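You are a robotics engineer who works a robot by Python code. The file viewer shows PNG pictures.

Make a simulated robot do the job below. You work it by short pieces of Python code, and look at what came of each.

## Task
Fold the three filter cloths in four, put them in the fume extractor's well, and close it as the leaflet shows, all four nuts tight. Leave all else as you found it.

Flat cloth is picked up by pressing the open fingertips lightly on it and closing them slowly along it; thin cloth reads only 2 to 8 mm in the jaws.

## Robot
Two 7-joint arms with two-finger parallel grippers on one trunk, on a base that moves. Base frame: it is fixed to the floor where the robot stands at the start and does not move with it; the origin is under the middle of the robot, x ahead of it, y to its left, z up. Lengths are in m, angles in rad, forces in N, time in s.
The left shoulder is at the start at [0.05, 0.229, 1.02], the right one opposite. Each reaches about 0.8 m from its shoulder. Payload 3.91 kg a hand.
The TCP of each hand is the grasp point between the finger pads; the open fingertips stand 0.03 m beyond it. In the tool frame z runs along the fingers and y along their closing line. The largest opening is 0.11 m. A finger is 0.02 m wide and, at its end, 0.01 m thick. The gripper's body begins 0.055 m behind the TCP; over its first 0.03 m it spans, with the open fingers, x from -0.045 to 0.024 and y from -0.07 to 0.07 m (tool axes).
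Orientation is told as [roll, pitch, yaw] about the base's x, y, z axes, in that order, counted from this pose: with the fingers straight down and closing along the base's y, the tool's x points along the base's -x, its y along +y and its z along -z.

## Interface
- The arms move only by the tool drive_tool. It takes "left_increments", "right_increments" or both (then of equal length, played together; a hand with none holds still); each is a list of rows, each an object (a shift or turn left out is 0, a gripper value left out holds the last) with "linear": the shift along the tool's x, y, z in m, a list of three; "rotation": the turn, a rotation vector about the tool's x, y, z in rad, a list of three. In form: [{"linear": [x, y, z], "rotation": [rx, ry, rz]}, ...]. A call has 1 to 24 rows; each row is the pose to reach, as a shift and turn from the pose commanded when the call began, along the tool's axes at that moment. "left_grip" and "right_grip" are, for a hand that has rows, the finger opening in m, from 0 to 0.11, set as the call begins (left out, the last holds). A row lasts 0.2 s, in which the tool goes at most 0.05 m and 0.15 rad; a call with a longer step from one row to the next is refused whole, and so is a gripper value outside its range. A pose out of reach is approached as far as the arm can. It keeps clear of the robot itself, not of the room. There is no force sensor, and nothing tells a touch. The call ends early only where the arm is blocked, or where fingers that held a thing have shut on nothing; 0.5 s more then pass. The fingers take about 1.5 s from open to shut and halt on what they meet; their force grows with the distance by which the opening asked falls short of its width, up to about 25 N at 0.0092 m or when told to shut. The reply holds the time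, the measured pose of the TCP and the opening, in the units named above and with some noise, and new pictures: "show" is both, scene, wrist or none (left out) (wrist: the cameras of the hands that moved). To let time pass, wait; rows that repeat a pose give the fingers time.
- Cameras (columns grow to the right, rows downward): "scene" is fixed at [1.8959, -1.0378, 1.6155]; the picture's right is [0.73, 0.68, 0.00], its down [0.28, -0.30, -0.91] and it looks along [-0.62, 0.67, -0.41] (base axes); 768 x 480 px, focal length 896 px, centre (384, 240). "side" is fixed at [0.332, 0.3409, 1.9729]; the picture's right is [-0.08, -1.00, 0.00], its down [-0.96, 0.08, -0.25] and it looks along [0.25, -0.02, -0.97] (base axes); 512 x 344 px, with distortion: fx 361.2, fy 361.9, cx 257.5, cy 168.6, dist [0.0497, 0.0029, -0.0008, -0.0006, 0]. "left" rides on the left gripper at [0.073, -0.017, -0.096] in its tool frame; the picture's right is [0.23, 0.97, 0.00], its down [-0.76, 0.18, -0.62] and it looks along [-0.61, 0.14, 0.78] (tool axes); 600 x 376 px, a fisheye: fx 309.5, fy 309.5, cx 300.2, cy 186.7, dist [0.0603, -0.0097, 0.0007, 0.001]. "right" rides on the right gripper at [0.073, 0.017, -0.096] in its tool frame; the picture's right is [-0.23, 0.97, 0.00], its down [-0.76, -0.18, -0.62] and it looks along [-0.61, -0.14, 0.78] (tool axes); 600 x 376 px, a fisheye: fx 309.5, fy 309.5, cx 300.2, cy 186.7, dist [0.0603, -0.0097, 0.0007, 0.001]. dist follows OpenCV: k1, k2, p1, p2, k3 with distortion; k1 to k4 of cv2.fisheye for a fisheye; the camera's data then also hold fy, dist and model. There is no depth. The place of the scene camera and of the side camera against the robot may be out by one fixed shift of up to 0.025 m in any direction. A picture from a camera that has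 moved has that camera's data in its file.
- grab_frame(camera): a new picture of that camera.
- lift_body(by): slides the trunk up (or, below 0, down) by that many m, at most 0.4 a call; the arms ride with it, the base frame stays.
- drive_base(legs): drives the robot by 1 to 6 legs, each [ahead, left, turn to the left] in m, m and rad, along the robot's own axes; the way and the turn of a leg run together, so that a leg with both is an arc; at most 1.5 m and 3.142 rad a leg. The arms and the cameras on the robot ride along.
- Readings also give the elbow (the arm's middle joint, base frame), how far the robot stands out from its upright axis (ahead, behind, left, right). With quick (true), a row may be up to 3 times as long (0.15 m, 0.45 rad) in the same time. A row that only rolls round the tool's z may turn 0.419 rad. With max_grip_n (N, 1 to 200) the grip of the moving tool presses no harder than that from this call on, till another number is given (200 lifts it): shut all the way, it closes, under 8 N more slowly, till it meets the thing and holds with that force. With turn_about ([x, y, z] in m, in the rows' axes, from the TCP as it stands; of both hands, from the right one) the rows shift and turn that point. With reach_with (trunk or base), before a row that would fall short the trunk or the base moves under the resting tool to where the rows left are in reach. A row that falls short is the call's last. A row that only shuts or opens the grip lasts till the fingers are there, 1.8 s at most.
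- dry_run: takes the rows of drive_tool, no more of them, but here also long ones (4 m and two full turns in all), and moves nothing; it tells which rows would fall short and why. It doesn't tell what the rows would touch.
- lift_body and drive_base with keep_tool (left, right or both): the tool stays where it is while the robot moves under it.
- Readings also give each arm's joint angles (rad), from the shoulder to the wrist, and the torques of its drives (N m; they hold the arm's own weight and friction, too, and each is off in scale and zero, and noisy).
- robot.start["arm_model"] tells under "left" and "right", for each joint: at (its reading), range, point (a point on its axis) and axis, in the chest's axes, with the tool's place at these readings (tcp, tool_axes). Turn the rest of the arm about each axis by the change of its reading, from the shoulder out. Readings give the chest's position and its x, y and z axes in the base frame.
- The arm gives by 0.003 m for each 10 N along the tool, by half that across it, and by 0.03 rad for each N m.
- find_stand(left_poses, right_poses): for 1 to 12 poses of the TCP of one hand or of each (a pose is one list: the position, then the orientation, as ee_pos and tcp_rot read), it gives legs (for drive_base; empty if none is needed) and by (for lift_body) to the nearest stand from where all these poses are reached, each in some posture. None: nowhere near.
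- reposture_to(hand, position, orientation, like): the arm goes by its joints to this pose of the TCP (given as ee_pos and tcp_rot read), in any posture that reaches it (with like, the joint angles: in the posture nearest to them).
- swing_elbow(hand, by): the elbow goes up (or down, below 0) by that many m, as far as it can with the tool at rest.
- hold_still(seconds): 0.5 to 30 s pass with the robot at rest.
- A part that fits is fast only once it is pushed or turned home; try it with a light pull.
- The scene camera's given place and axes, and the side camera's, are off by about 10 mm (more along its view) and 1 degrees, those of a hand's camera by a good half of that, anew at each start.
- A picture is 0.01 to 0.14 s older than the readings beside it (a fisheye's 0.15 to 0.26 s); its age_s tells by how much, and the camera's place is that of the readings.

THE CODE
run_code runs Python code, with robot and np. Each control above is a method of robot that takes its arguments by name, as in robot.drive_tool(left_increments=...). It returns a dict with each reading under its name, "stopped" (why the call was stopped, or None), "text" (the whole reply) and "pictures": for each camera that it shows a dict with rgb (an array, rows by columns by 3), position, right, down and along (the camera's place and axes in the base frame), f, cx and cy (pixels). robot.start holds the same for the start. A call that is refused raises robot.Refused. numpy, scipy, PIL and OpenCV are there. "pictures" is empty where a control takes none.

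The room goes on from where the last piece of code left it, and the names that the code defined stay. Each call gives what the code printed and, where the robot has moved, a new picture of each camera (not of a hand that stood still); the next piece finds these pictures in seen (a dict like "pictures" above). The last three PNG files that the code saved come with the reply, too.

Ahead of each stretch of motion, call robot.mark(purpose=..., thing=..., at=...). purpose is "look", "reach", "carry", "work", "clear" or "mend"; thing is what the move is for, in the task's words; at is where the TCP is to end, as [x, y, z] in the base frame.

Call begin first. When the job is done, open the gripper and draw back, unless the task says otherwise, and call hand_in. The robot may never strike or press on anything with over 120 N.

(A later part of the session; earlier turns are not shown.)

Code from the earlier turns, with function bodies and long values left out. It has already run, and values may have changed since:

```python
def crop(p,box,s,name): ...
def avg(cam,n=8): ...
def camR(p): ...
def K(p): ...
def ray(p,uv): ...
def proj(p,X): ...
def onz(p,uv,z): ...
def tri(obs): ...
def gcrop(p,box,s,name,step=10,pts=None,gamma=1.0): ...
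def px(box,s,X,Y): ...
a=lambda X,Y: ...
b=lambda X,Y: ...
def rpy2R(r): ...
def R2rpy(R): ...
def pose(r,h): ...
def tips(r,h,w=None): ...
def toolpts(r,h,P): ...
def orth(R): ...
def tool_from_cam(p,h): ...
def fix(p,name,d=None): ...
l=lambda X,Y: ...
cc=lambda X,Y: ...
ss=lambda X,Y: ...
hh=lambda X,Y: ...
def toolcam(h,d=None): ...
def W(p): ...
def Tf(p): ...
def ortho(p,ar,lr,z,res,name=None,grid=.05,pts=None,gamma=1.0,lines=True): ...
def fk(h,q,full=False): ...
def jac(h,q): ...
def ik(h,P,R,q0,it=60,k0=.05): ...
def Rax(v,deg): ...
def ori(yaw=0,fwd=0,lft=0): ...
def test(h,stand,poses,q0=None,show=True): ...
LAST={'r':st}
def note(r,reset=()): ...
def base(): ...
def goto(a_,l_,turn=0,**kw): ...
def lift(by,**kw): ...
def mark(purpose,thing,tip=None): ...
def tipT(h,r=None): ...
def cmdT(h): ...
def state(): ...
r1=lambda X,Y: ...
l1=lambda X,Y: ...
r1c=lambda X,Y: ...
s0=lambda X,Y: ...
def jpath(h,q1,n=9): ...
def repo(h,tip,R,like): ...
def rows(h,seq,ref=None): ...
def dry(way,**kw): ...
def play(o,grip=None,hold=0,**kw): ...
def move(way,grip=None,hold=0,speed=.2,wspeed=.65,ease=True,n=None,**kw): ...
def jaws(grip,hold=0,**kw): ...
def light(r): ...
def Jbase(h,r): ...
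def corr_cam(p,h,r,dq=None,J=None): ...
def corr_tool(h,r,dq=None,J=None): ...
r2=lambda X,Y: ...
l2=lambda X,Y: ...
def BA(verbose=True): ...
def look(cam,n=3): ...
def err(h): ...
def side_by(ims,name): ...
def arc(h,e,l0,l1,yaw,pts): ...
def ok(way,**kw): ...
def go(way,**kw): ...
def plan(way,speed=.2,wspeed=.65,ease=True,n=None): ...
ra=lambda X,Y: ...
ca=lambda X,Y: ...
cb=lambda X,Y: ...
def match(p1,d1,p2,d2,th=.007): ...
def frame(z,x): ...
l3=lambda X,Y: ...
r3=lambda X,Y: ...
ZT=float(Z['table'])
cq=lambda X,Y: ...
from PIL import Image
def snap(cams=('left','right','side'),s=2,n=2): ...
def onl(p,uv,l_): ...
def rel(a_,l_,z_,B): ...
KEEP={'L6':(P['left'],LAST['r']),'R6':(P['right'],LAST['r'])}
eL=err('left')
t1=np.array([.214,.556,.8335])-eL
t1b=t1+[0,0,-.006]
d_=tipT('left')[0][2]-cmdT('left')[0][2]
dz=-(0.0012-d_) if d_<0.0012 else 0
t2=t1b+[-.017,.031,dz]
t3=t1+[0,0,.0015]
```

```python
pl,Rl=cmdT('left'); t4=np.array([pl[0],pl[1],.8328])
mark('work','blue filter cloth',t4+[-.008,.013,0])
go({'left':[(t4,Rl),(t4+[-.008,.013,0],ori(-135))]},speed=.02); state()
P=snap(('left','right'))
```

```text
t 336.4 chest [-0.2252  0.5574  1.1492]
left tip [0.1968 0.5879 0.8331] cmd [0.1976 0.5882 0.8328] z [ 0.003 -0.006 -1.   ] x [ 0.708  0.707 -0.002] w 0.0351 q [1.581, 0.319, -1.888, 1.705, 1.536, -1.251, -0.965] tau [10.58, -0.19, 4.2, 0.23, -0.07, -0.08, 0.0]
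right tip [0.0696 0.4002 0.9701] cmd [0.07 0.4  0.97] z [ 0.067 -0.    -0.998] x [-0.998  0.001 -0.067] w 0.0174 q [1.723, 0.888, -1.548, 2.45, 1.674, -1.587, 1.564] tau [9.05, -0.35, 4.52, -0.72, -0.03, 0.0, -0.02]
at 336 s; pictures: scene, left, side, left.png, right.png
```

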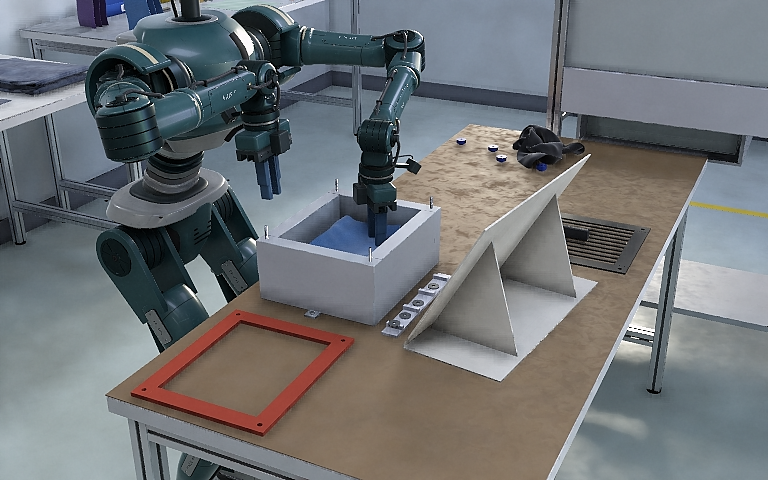

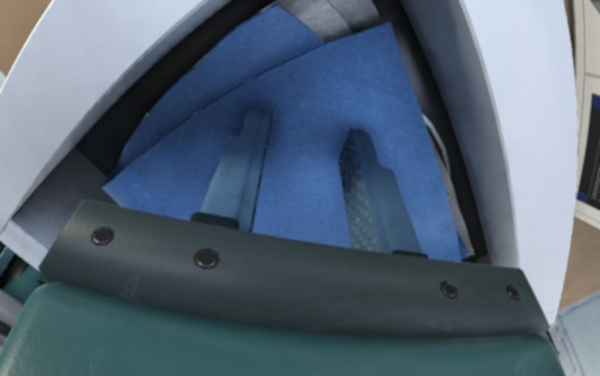

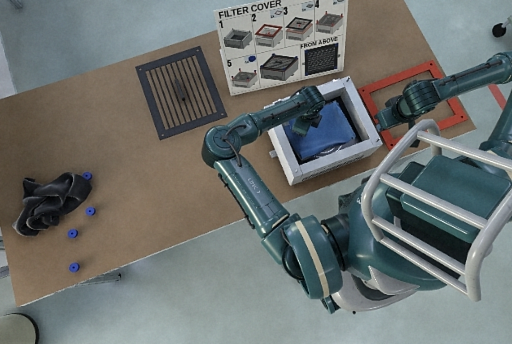

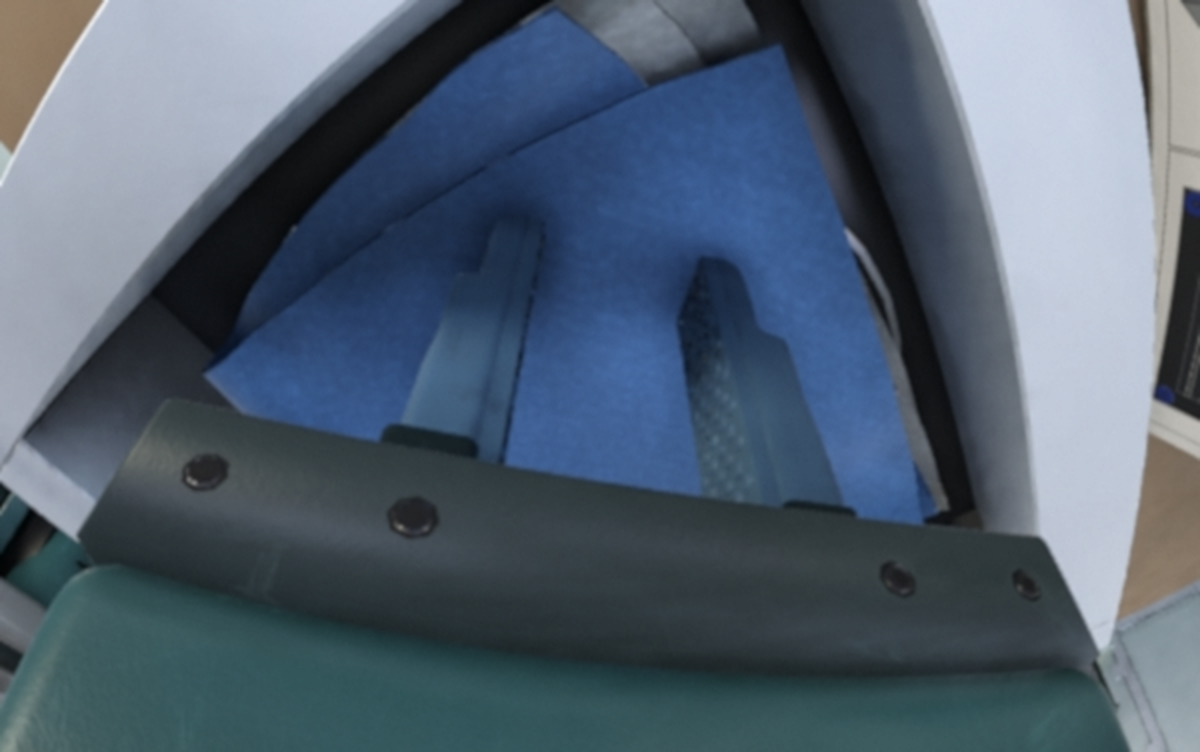

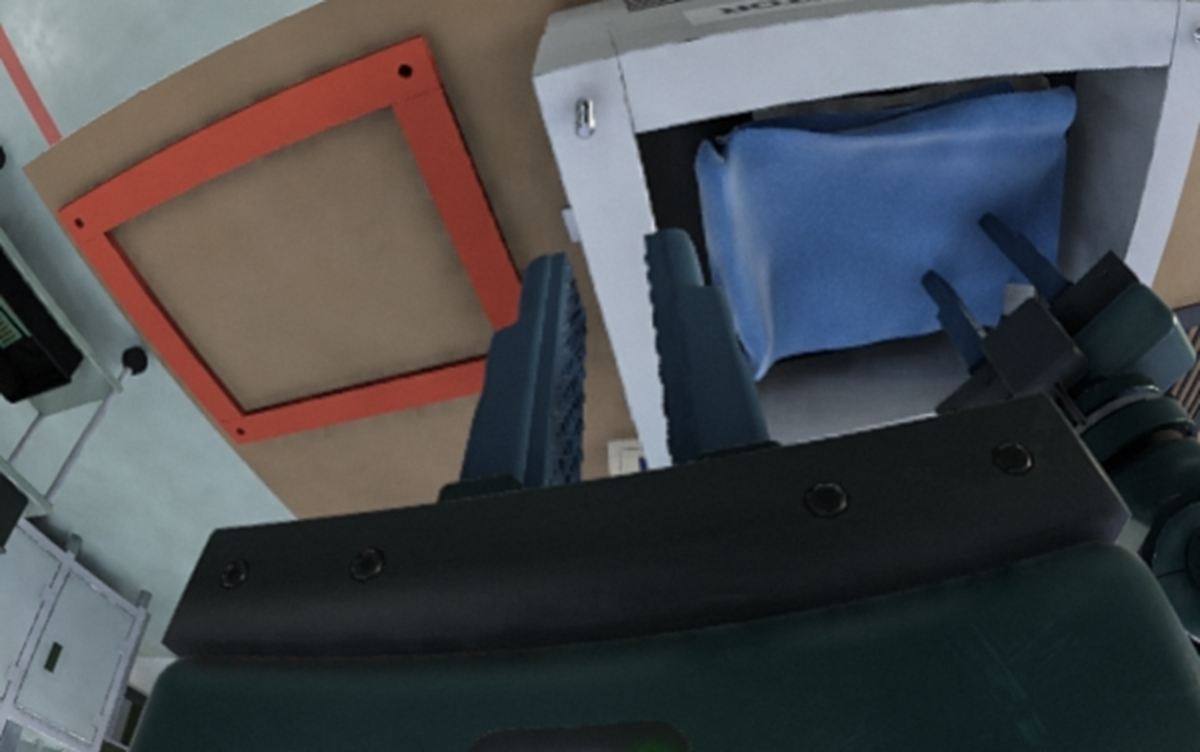

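```python
pl,Rl=cmdT('left')
mark('clear','blue filter cloth',[.20,.66,.99])
go({'left':[(pl+[0,0,.03],Rl),([.197,.60,.94],ori(-120)),([.20,.68,.99],ori(-90))]},speed=[.08,.18,.2])
state()
print({k:v for k,v in LAST['r'].items() if 'stand' in k or 'out' in k})
KEEP['raw9']=({h:avg(h,3) for h in ('left',)},LAST['r'])
p=look('side',6); ortho(p,(.12,.46),(1.24,1.64),ZT+.01,.0004,'side.png',grid=.02,gamma=.5,lines=False)
print(Tf(onz(p,(38,330),0.3)),Tf(onz(p,(38,330),0.0)))
pr_=look('right',3); ortho(pr_,(.05,.29),(.39,.68),.835,.0004,'o.png',grid=.02,lines=False)
p2=look('scene',6); gcrop(p2,(495,110,605,185),9,'scene.png',10,gamma=.5)
```

```text
t 338.9 chest [-0.2252  0.5572  1.1486]
left tip [0.199  0.6797 0.9895] cmd [0.2  0.68 0.99] z [ 0.  0. -1.] x [0.001 1.    0.   ] w 0.0351 q [1.878, 0.632, -1.749, 1.873, 1.81, -1.504, -0.36] tau [9.47, -1.42, 4.48, -0.92, 0.03, -0.02, 0.01]
right tip [0.0698 0.4    0.97  ] cmd [0.07 0.4  0.97] z [ 0.067 -0.    -0.998] x [-0.998  0.001 -0.067] w 0.0174 q [1.723, 0.888, -1.546, 2.45, 1.676, -1.587, 1.564] tau [8.99, -0.86, 4.49, -0.71, -0.04, -0.01, -0.01]
{"left joints allow a turn about the tool's z of": [2.618, -3.665], 'stands out': [0.48, 0.3, 0.46, 0.52]}
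[-0.0631  1.8233  0.3   ] [-0.0478  1.9941 -0.    ]
at 339 s; pictures: scene, left, side, side.png, o.png, scene.png
```

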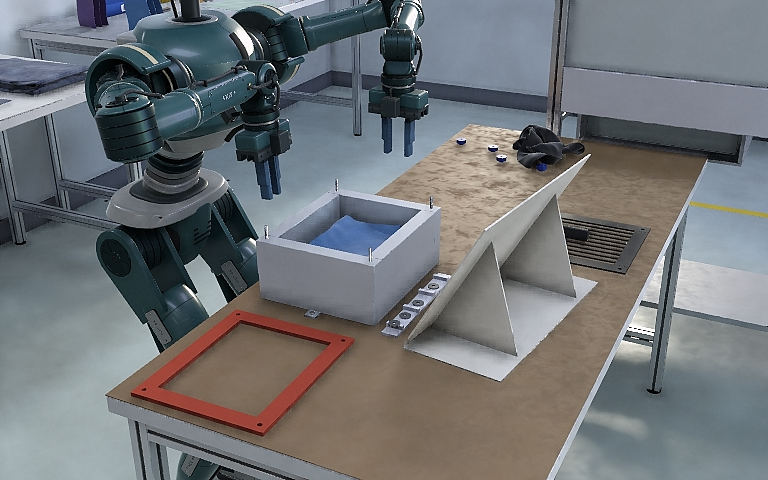

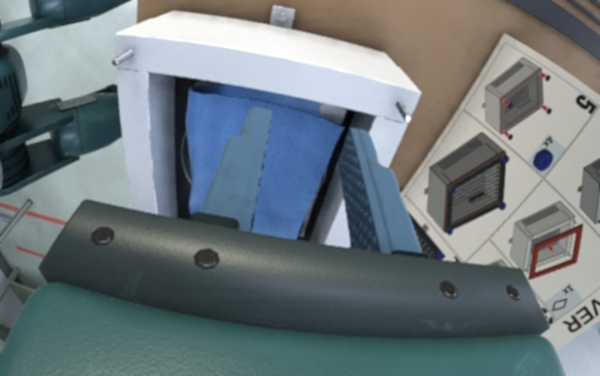

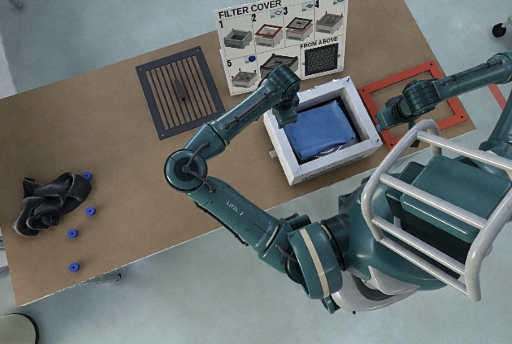

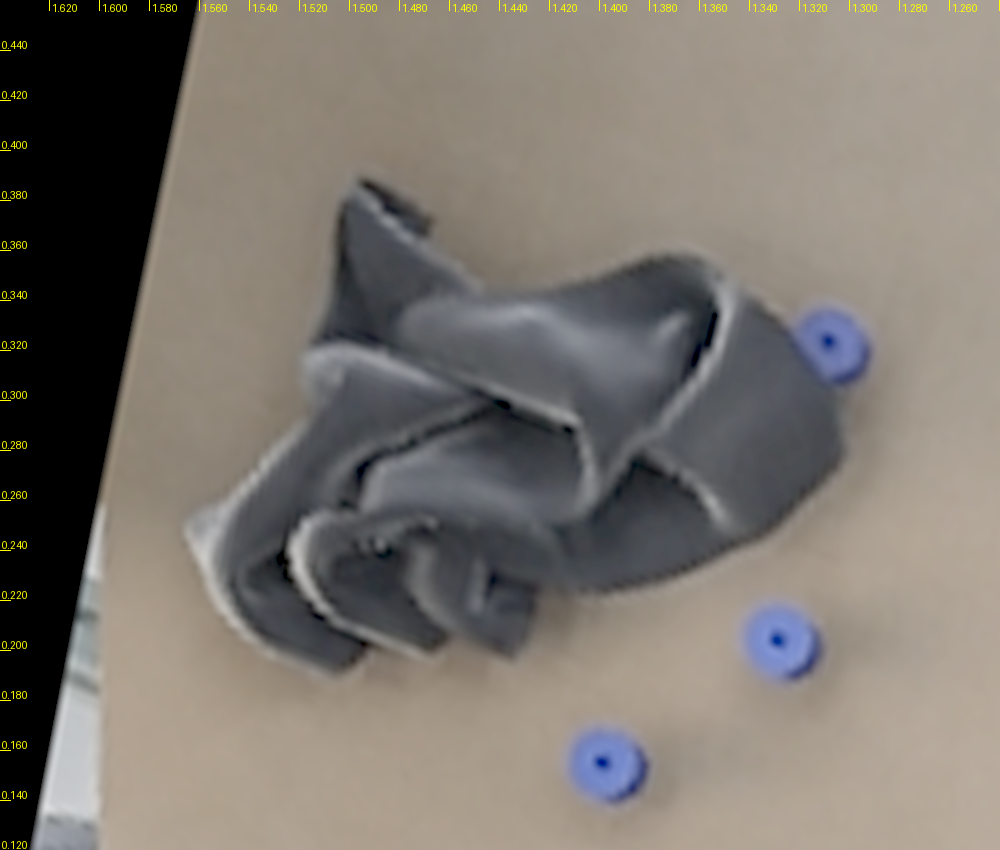

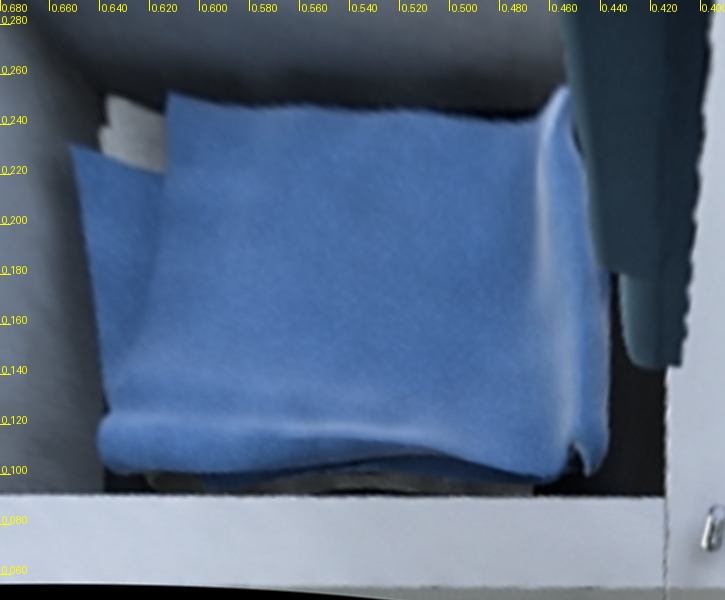

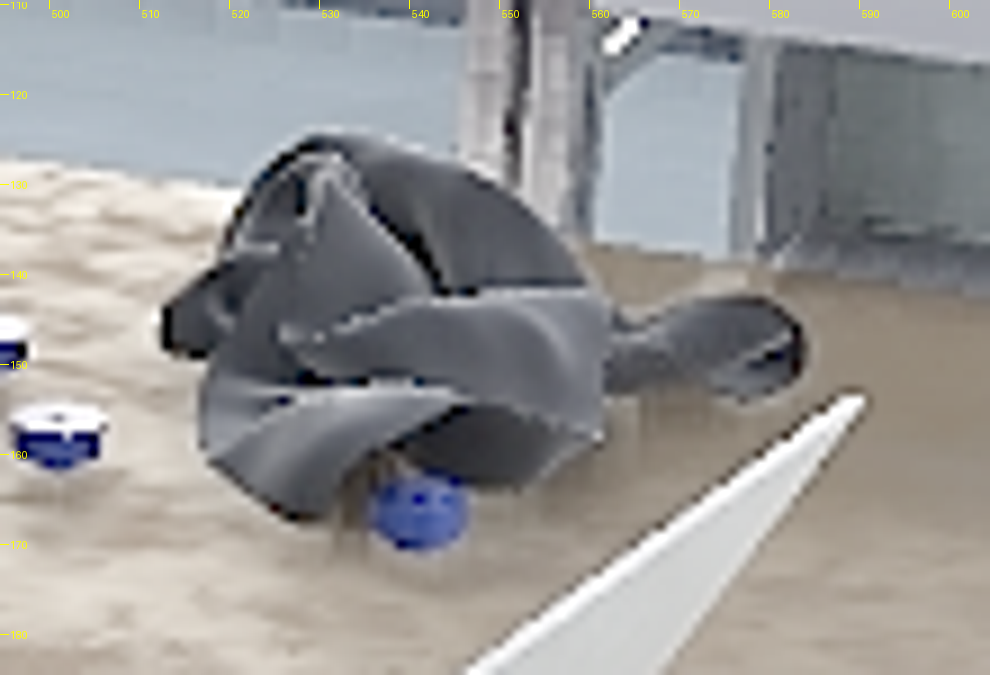

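```python
gcrop(p,(60,240,180,310),7,'c.png',10,gamma=.7)
print(Tf(onz(p,(120,276),0.0)),Tf(onz(p,(384,173),0.0)))
pw=look('scene',3); gcrop(pw,(60,150,330,480),3,'scene.png',20)
print(LAST['r']['text'][:1800])
```

```text
[0.0468 1.5616 0.    ] [0.0386 0.0498 0.    ]
time: 338.9
left_ee_pos: [0.7244, 0.251, 1.0195]
left_tcp_rot: [0.0, 0.0, -1.28]
left_gripper_width: 0.0351
left_joint angles: [1.878, 0.632, -1.749, 1.873, 1.81, -1.504, -0.36]
left_joint torques: [9.47, -1.42, 4.48, -0.92, 0.03, -0.02, 0.01]
left_elbow: [0.5271, 0.4778, 1.225]
right_ee_pos: [0.6792, -0.0546, 0.9999]
right_tcp_rot: [0.0, -0.067, 0.291]
right_gripper_width: 0.0174
right_joint angles: [1.723, 0.888, -1.546, 2.45, 1.676, -1.587, 1.564]
right_joint torques: [8.99, -0.86, 4.49, -0.71, -0.04, -0.01, -0.01]
right_elbow: [0.7329, -0.351, 1.1811]
left joints allow a turn about the tool's z of: [2.618, -3.665]
trunk travel left (down, up): [-0.37, 0.133]
robot x, y, heading: [0.3538, 0.0137, 0.287]
stands out: [0.48, 0.3, 0.46, 0.52]
chest position: [0.3534, 0.0116, 1.1486]
chest axes: [[0.9577, 0.2877, 0.0], [-0.2877, 0.9577, 0.0], [0.0, 0.0, 1.0]]
at 339 s; pictures: c.png, scene.png
```

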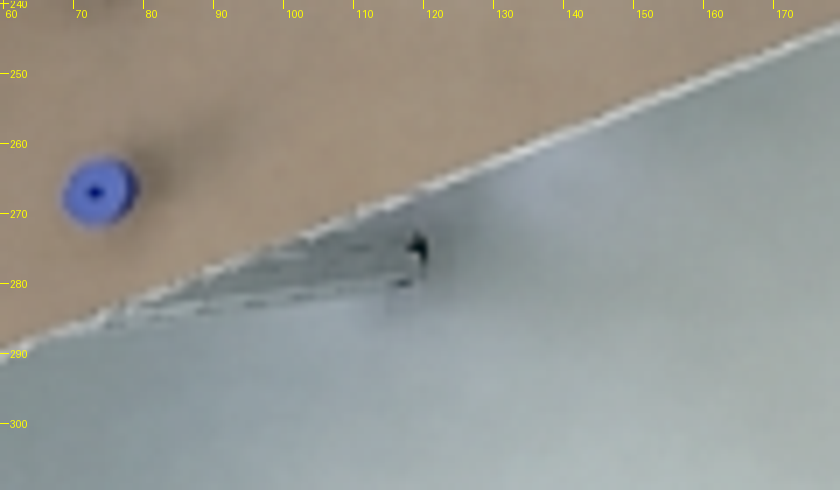

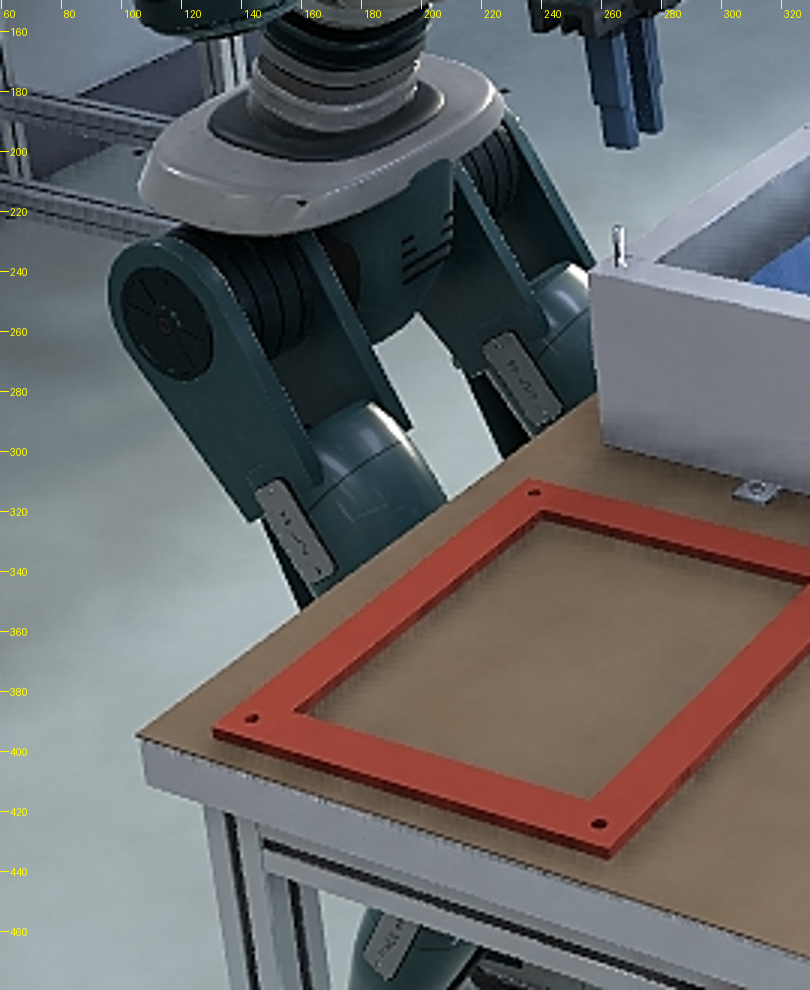

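```python
mark('reach','black filter cloth',[.30,1.52,.90])
goto(-0.235,1.28)
way={'left':[([.30,1.54,.92],ori(-90,0))],'right':[([.22,1.30,.92],ori(45,0))]}
go(way,speed=.2)
state()
P=snap(('left','right'),n=4)
for h in P: gcrop(P[h],(0,0,600,260),2,h+'.png',50,gamma=.55)
```

```text
base [-0.2363  1.2807  1.1486] head 0.0031
t 347.8 chest [-0.2368  1.2807  1.154 ]
left tip [0.2995 1.5402 0.92  ] cmd [0.3  1.54 0.92] z [-0.002 -0.002 -1.   ] x [-0.003  1.    -0.002] w 0.0351 q [1.705, 0.74, -1.827, 1.421, 1.698, -1.424, -0.913] tau [11.23, -0.91, 4.2, -0.43, -0.07, 0.01, 0.02]
right tip [0.2198 1.3    0.9203] cmd [0.22 1.3  0.92] z [ 0.003 -0.006 -1.   ] x [-0.71  -0.704  0.002] w 0.0174 q [1.569, 0.182, -1.611, 1.489, 1.569, -1.534, 0.529] tau [15.04, 0.64, 6.25, 0.57, -0.06, 0.08, 0.02]
at 348 s; pictures: scene, right, left, side, left.png, right.png
```

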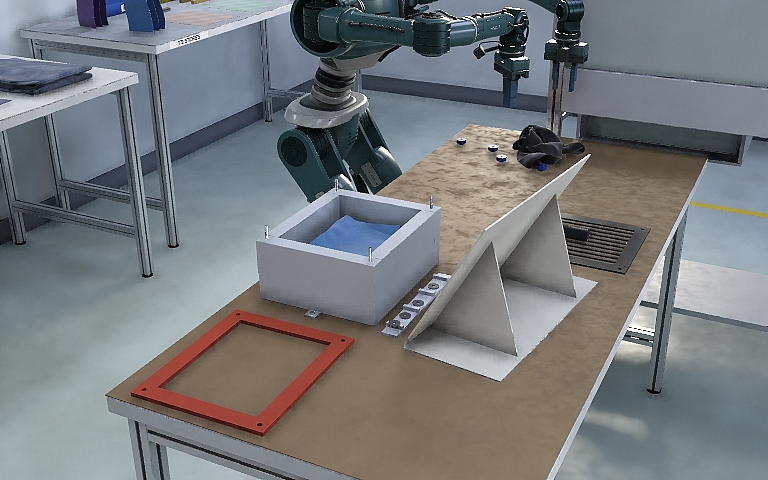

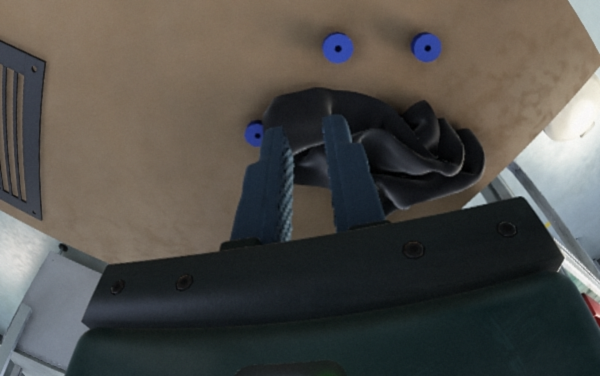

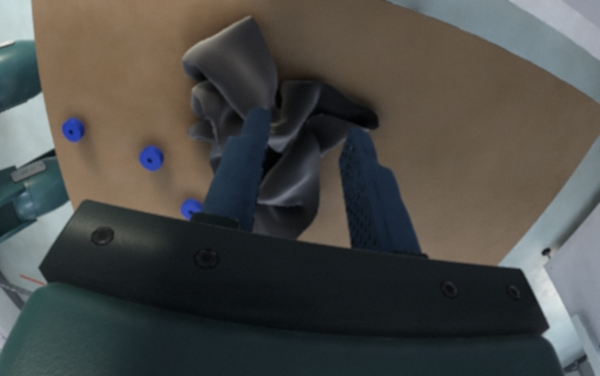

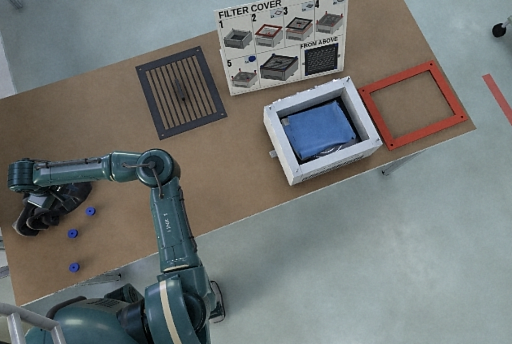

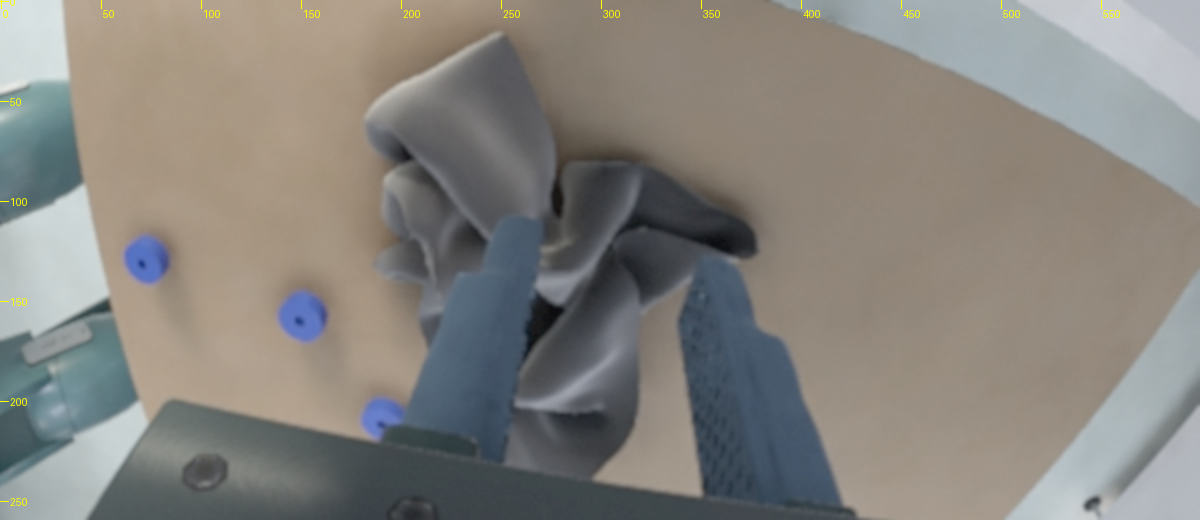

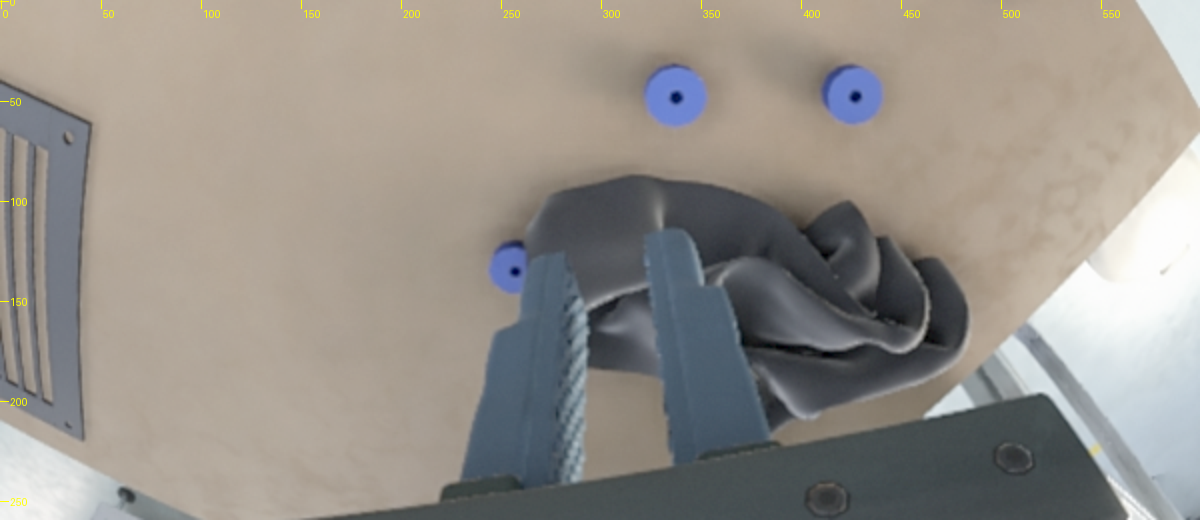

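```python
PL=look('left',8); PR=look('right',8)
gcrop(PL,(170,0,400,250),4.4,'left.png',20,gamma=.5)
gcrop(PR,(240,70,500,230),4.4,'right.png',20,gamma=.5)
ortho(PL,(.15,.43),(1.28,1.62),ZT+.004,.0003,'o.png',grid=.02,gamma=.5,lines=False)
```

```text
at 348 s; pictures: left.png, right.png, o.png
```

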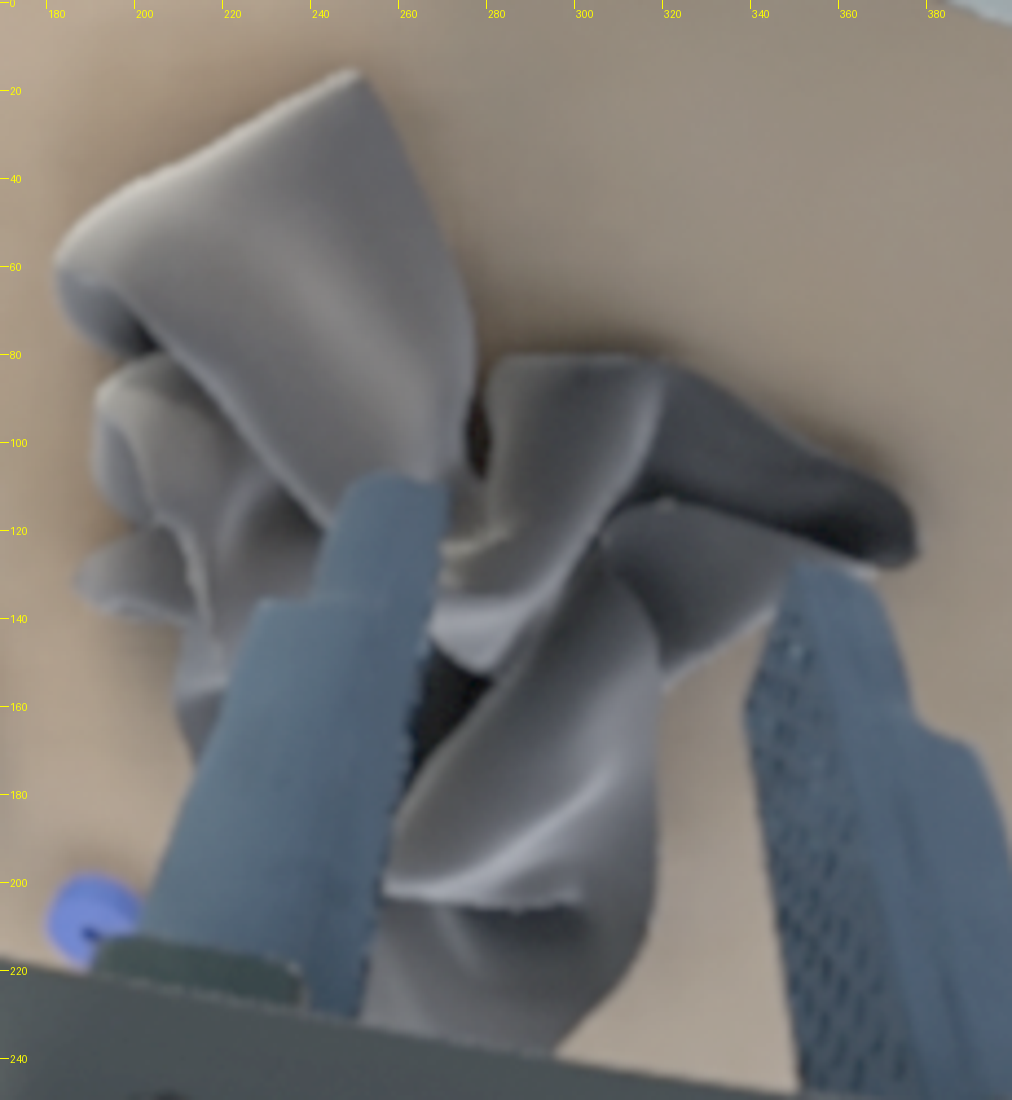

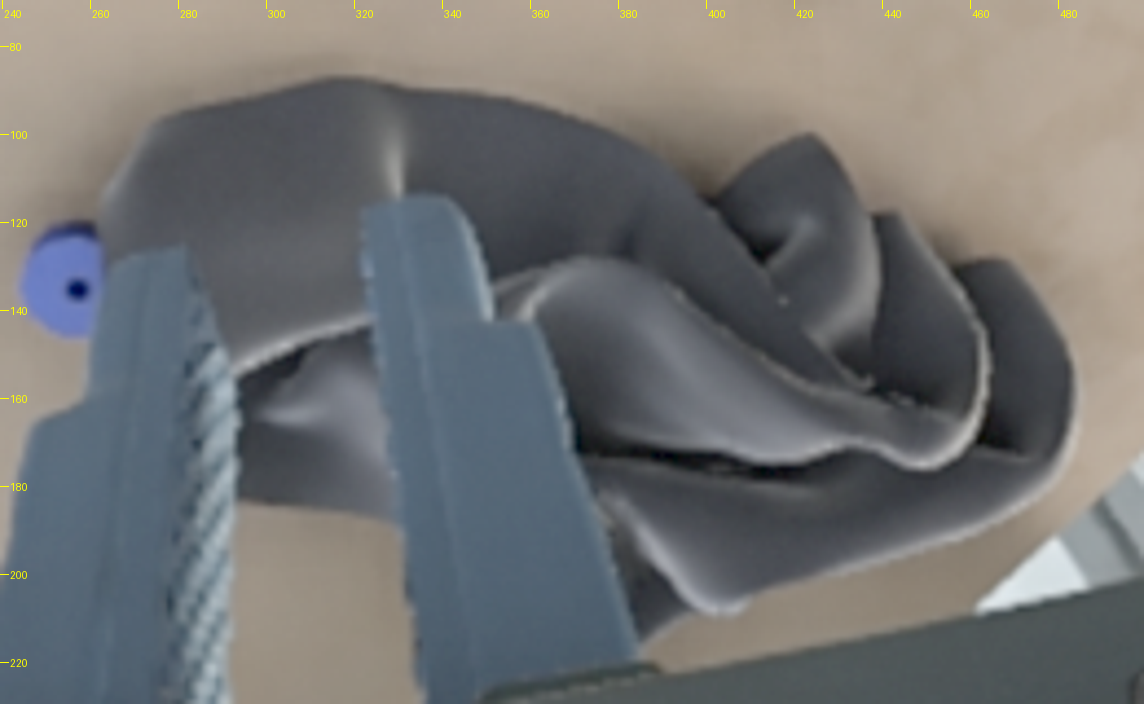

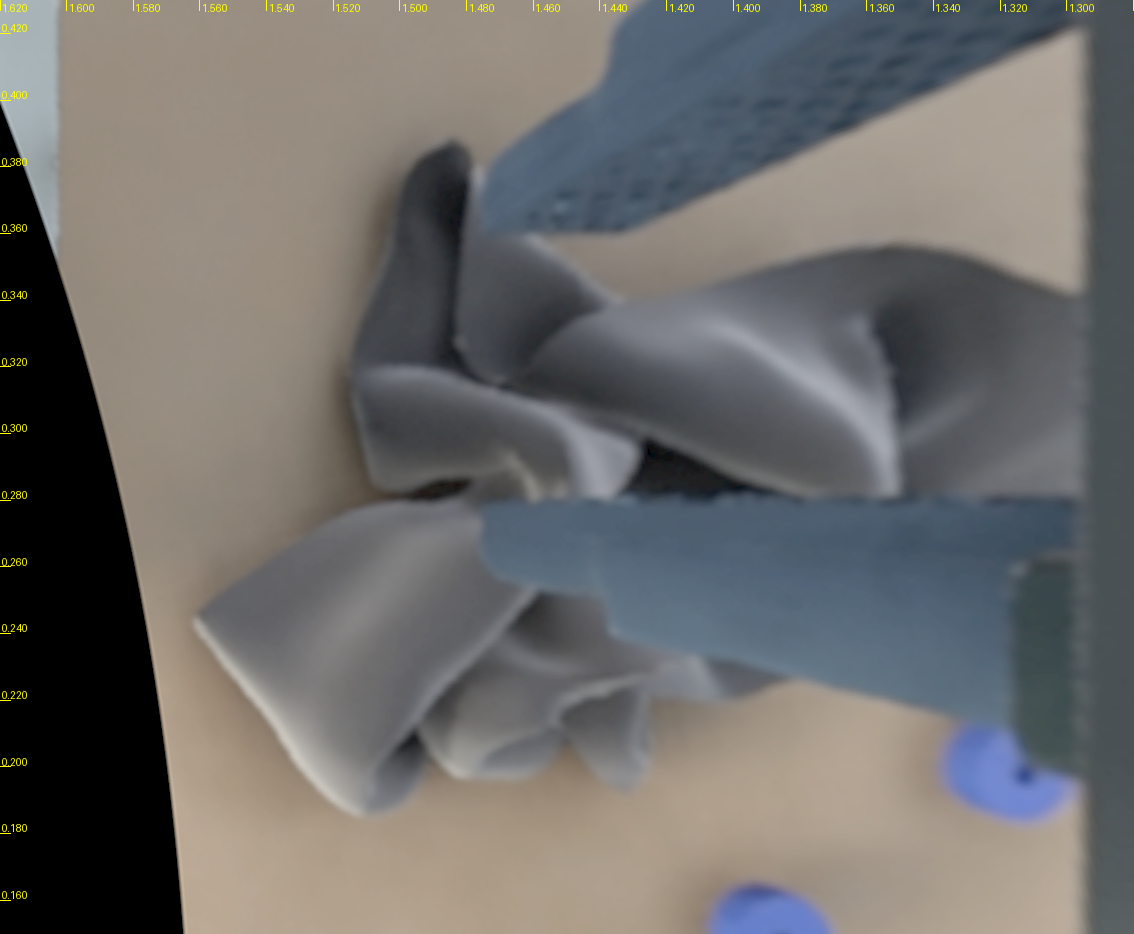

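```python
mark('reach','black filter cloth',[.378,1.478,.83])
way={'left':[([.385,1.475,.835],ori(-160,0))],'right':[([.24,1.12,.93],ori(60,0))]}
go(way,grip={'left':.05,'right':.05},speed=.18)
state()
PL2=look('left',8)
gcrop(PL2,(170,20,450,240),4,'left.png',20,gamma=.5)
ortho(PL2,(.28,.43),(1.38,1.56),ZT+.004,.0002,'o.png',grid=.01,gamma=.5,lines=False)
```

```text
t 350.6 chest [-0.2367  1.2808  1.1537]
left tip [0.3843 1.4755 0.8345] cmd [0.385 1.475 0.835] z [ 0.     0.005 -1.   ] x [0.939 0.343 0.002] w 0.0501 q [1.466, 0.304, -1.756, 0.763, 1.653, -1.351, -2.335] tau [13.51, 0.32, 2.86, -0.39, -0.09, 0.09, -0.02]
right tip [0.2398 1.1203 0.9304] cmd [0.24 1.12 0.93] z [-0.003  0.004 -1.   ] x [-0.5   -0.866 -0.002] w 0.0504 q [1.581, 0.681, -1.595, 1.703, 1.581, -1.552, -0.021] tau [13.66, 0.54, 6.11, 0.17, -0.02, -0.06, -0.04]
at 351 s; pictures: scene, right, left, side, left.png, o.png
```

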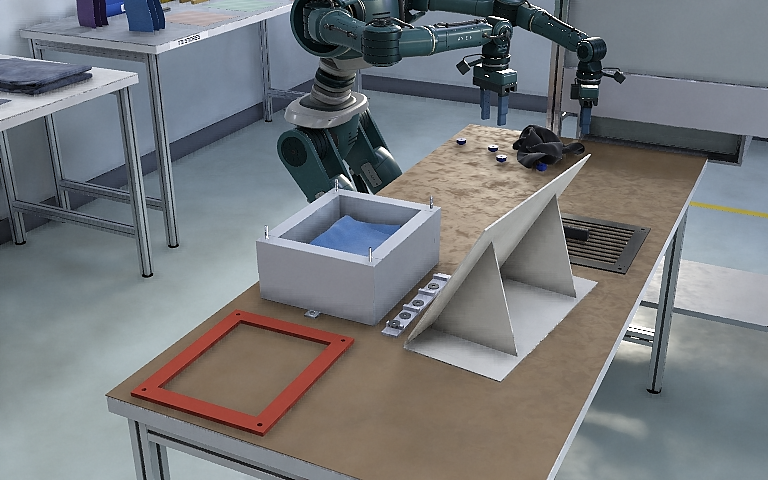

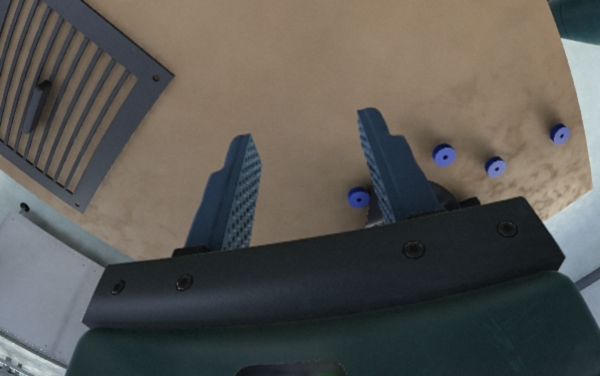

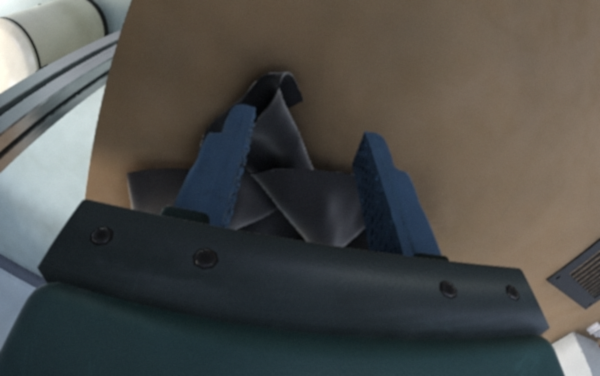

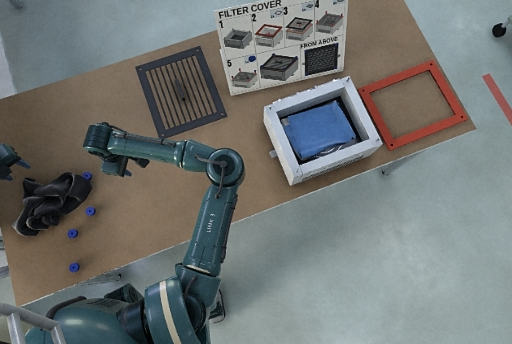

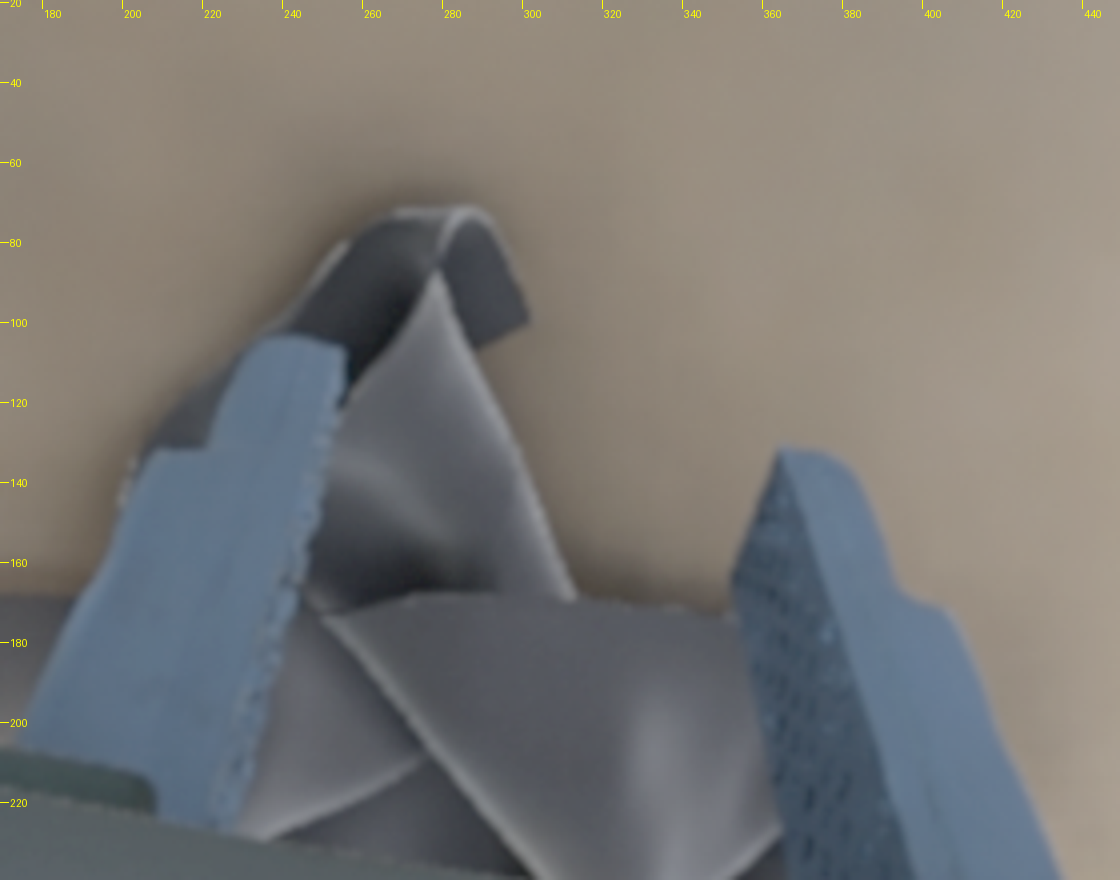

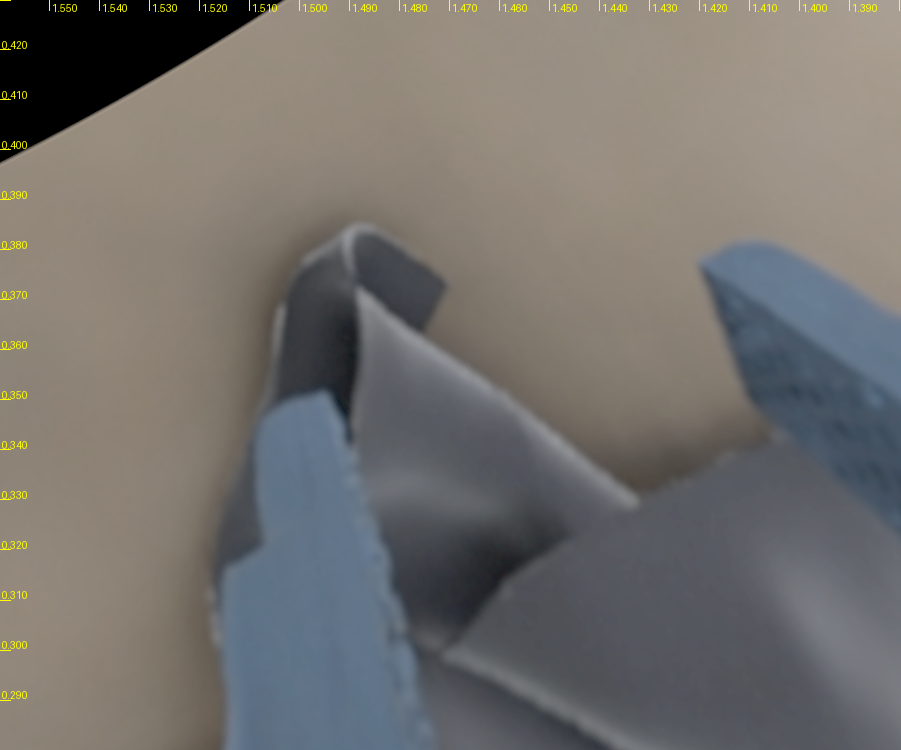

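```python
eL=err('left'); t1=np.array([.3765,1.4855,ZT+.0008])-eL
mark('reach','black filter cloth',t1)
go({'left':[(t1+[0,0,.035],ori(-176)),(t1,ori(-176))]},grip={'left':.046},speed=[.12,.06]); state()
P=snap(('left',)); gcrop(P['left'],(170,20,450,240),4,'c.png',20,gamma=.5)
```

```text
t 352.3 chest [-0.2366  1.2808  1.1543]
left tip [0.3766 1.4875 0.763 ] cmd [0.3775 1.4872 0.763 ] z [-0.003 -0.    -1.   ] x [ 0.998  0.07  -0.003] w 0.0462 q [1.339, 0.274, -1.77, 0.654, 1.642, -1.237, -2.686] tau [13.27, 0.13, 2.58, -0.34, -0.1, 0.1, 0.02]
right tip [0.2399 1.1204 0.9304] cmd [0.24 1.12 0.93] z [-0.002  0.004 -1.   ] x [-0.5   -0.866 -0.002] w 0.0504 q [1.58, 0.681, -1.595, 1.703, 1.58, -1.55, -0.021] tau [13.75, 0.09, 6.23, 0.29, 0.03, -0.02, -0.03]
at 352 s; pictures: scene, left, side, left.png, c.png
```

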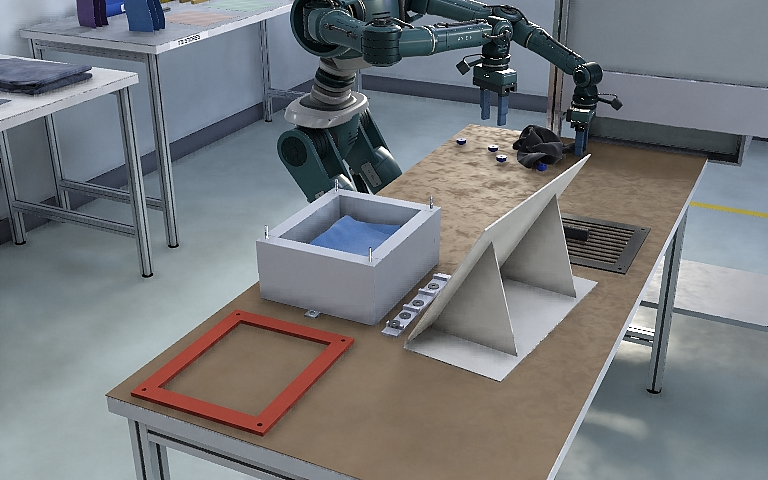

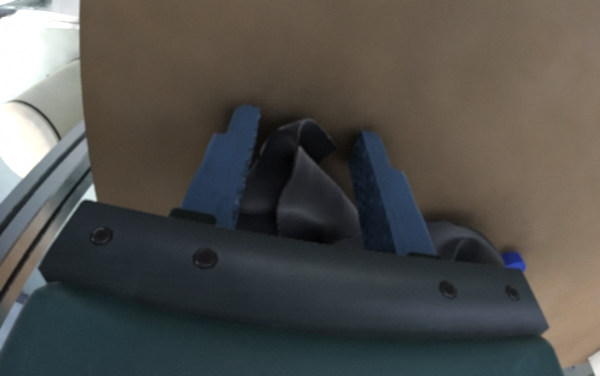

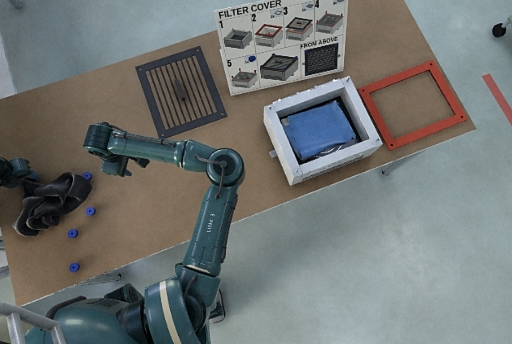

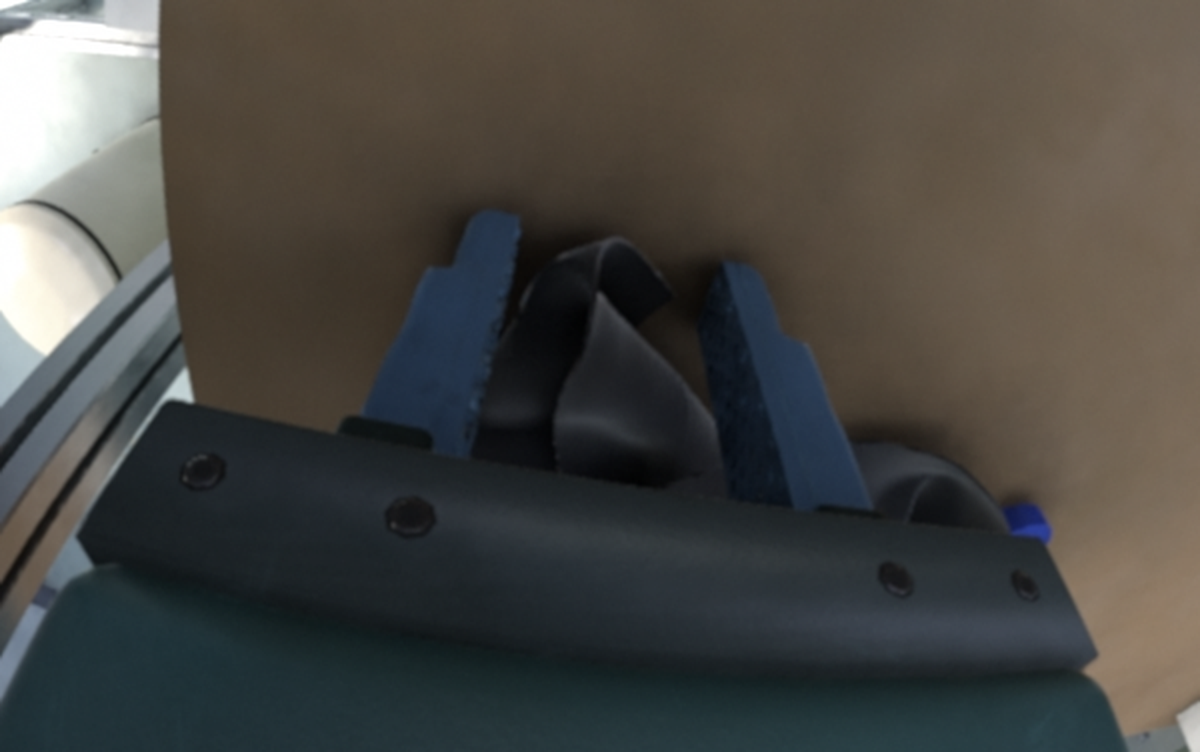

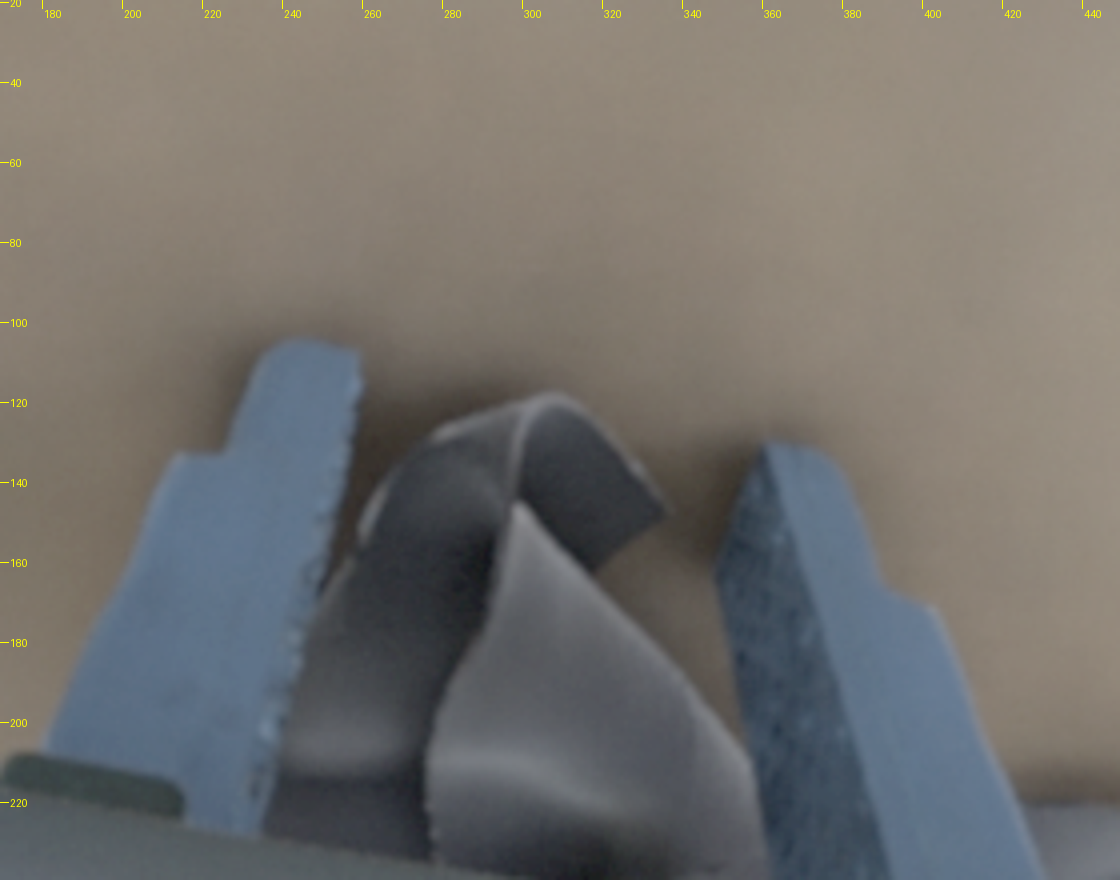

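```python
jaws({'left':0}); state()
P=snap(('left',)); gcrop(P['left'],(170,20,450,240),4,'c.png',20,gamma=.5)
pl,Rl=cmdT('left')
way={'left':[(pl+[0,0,.05],Rl),([.34,1.46,.98],ori(-150,10)),([.31,1.44,1.15],ori(-115,30)),([.30,1.42,1.29],ori(-90,50))]}
print(ok(way))
```

```text
t 353.5 chest [-0.2367  1.2808  1.1543]
left tip [0.3768 1.4874 0.7633] cmd [0.3775 1.4872 0.763 ] z [-0.002 -0.    -1.   ] x [ 0.998  0.068 -0.002] w 0.0033 q [1.339, 0.276, -1.77, 0.654, 1.642, -1.237, -2.686] tau [12.67, 0.48, 2.52, -0.5, -0.03, 0.04, -0.04]
right tip [0.2398 1.1203 0.9304] cmd [0.24 1.12 0.93] z [-0.002  0.004 -1.   ] x [-0.5   -0.866 -0.002] w 0.0504 q [1.58, 0.681, -1.595, 1.703, 1.58, -1.55, -0.021] tau [13.67, 0.22, 6.25, 0.27, 0.02, -0.02, -0.02]
True
at 354 s; pictures: scene, left, side, left.png, c.png
```

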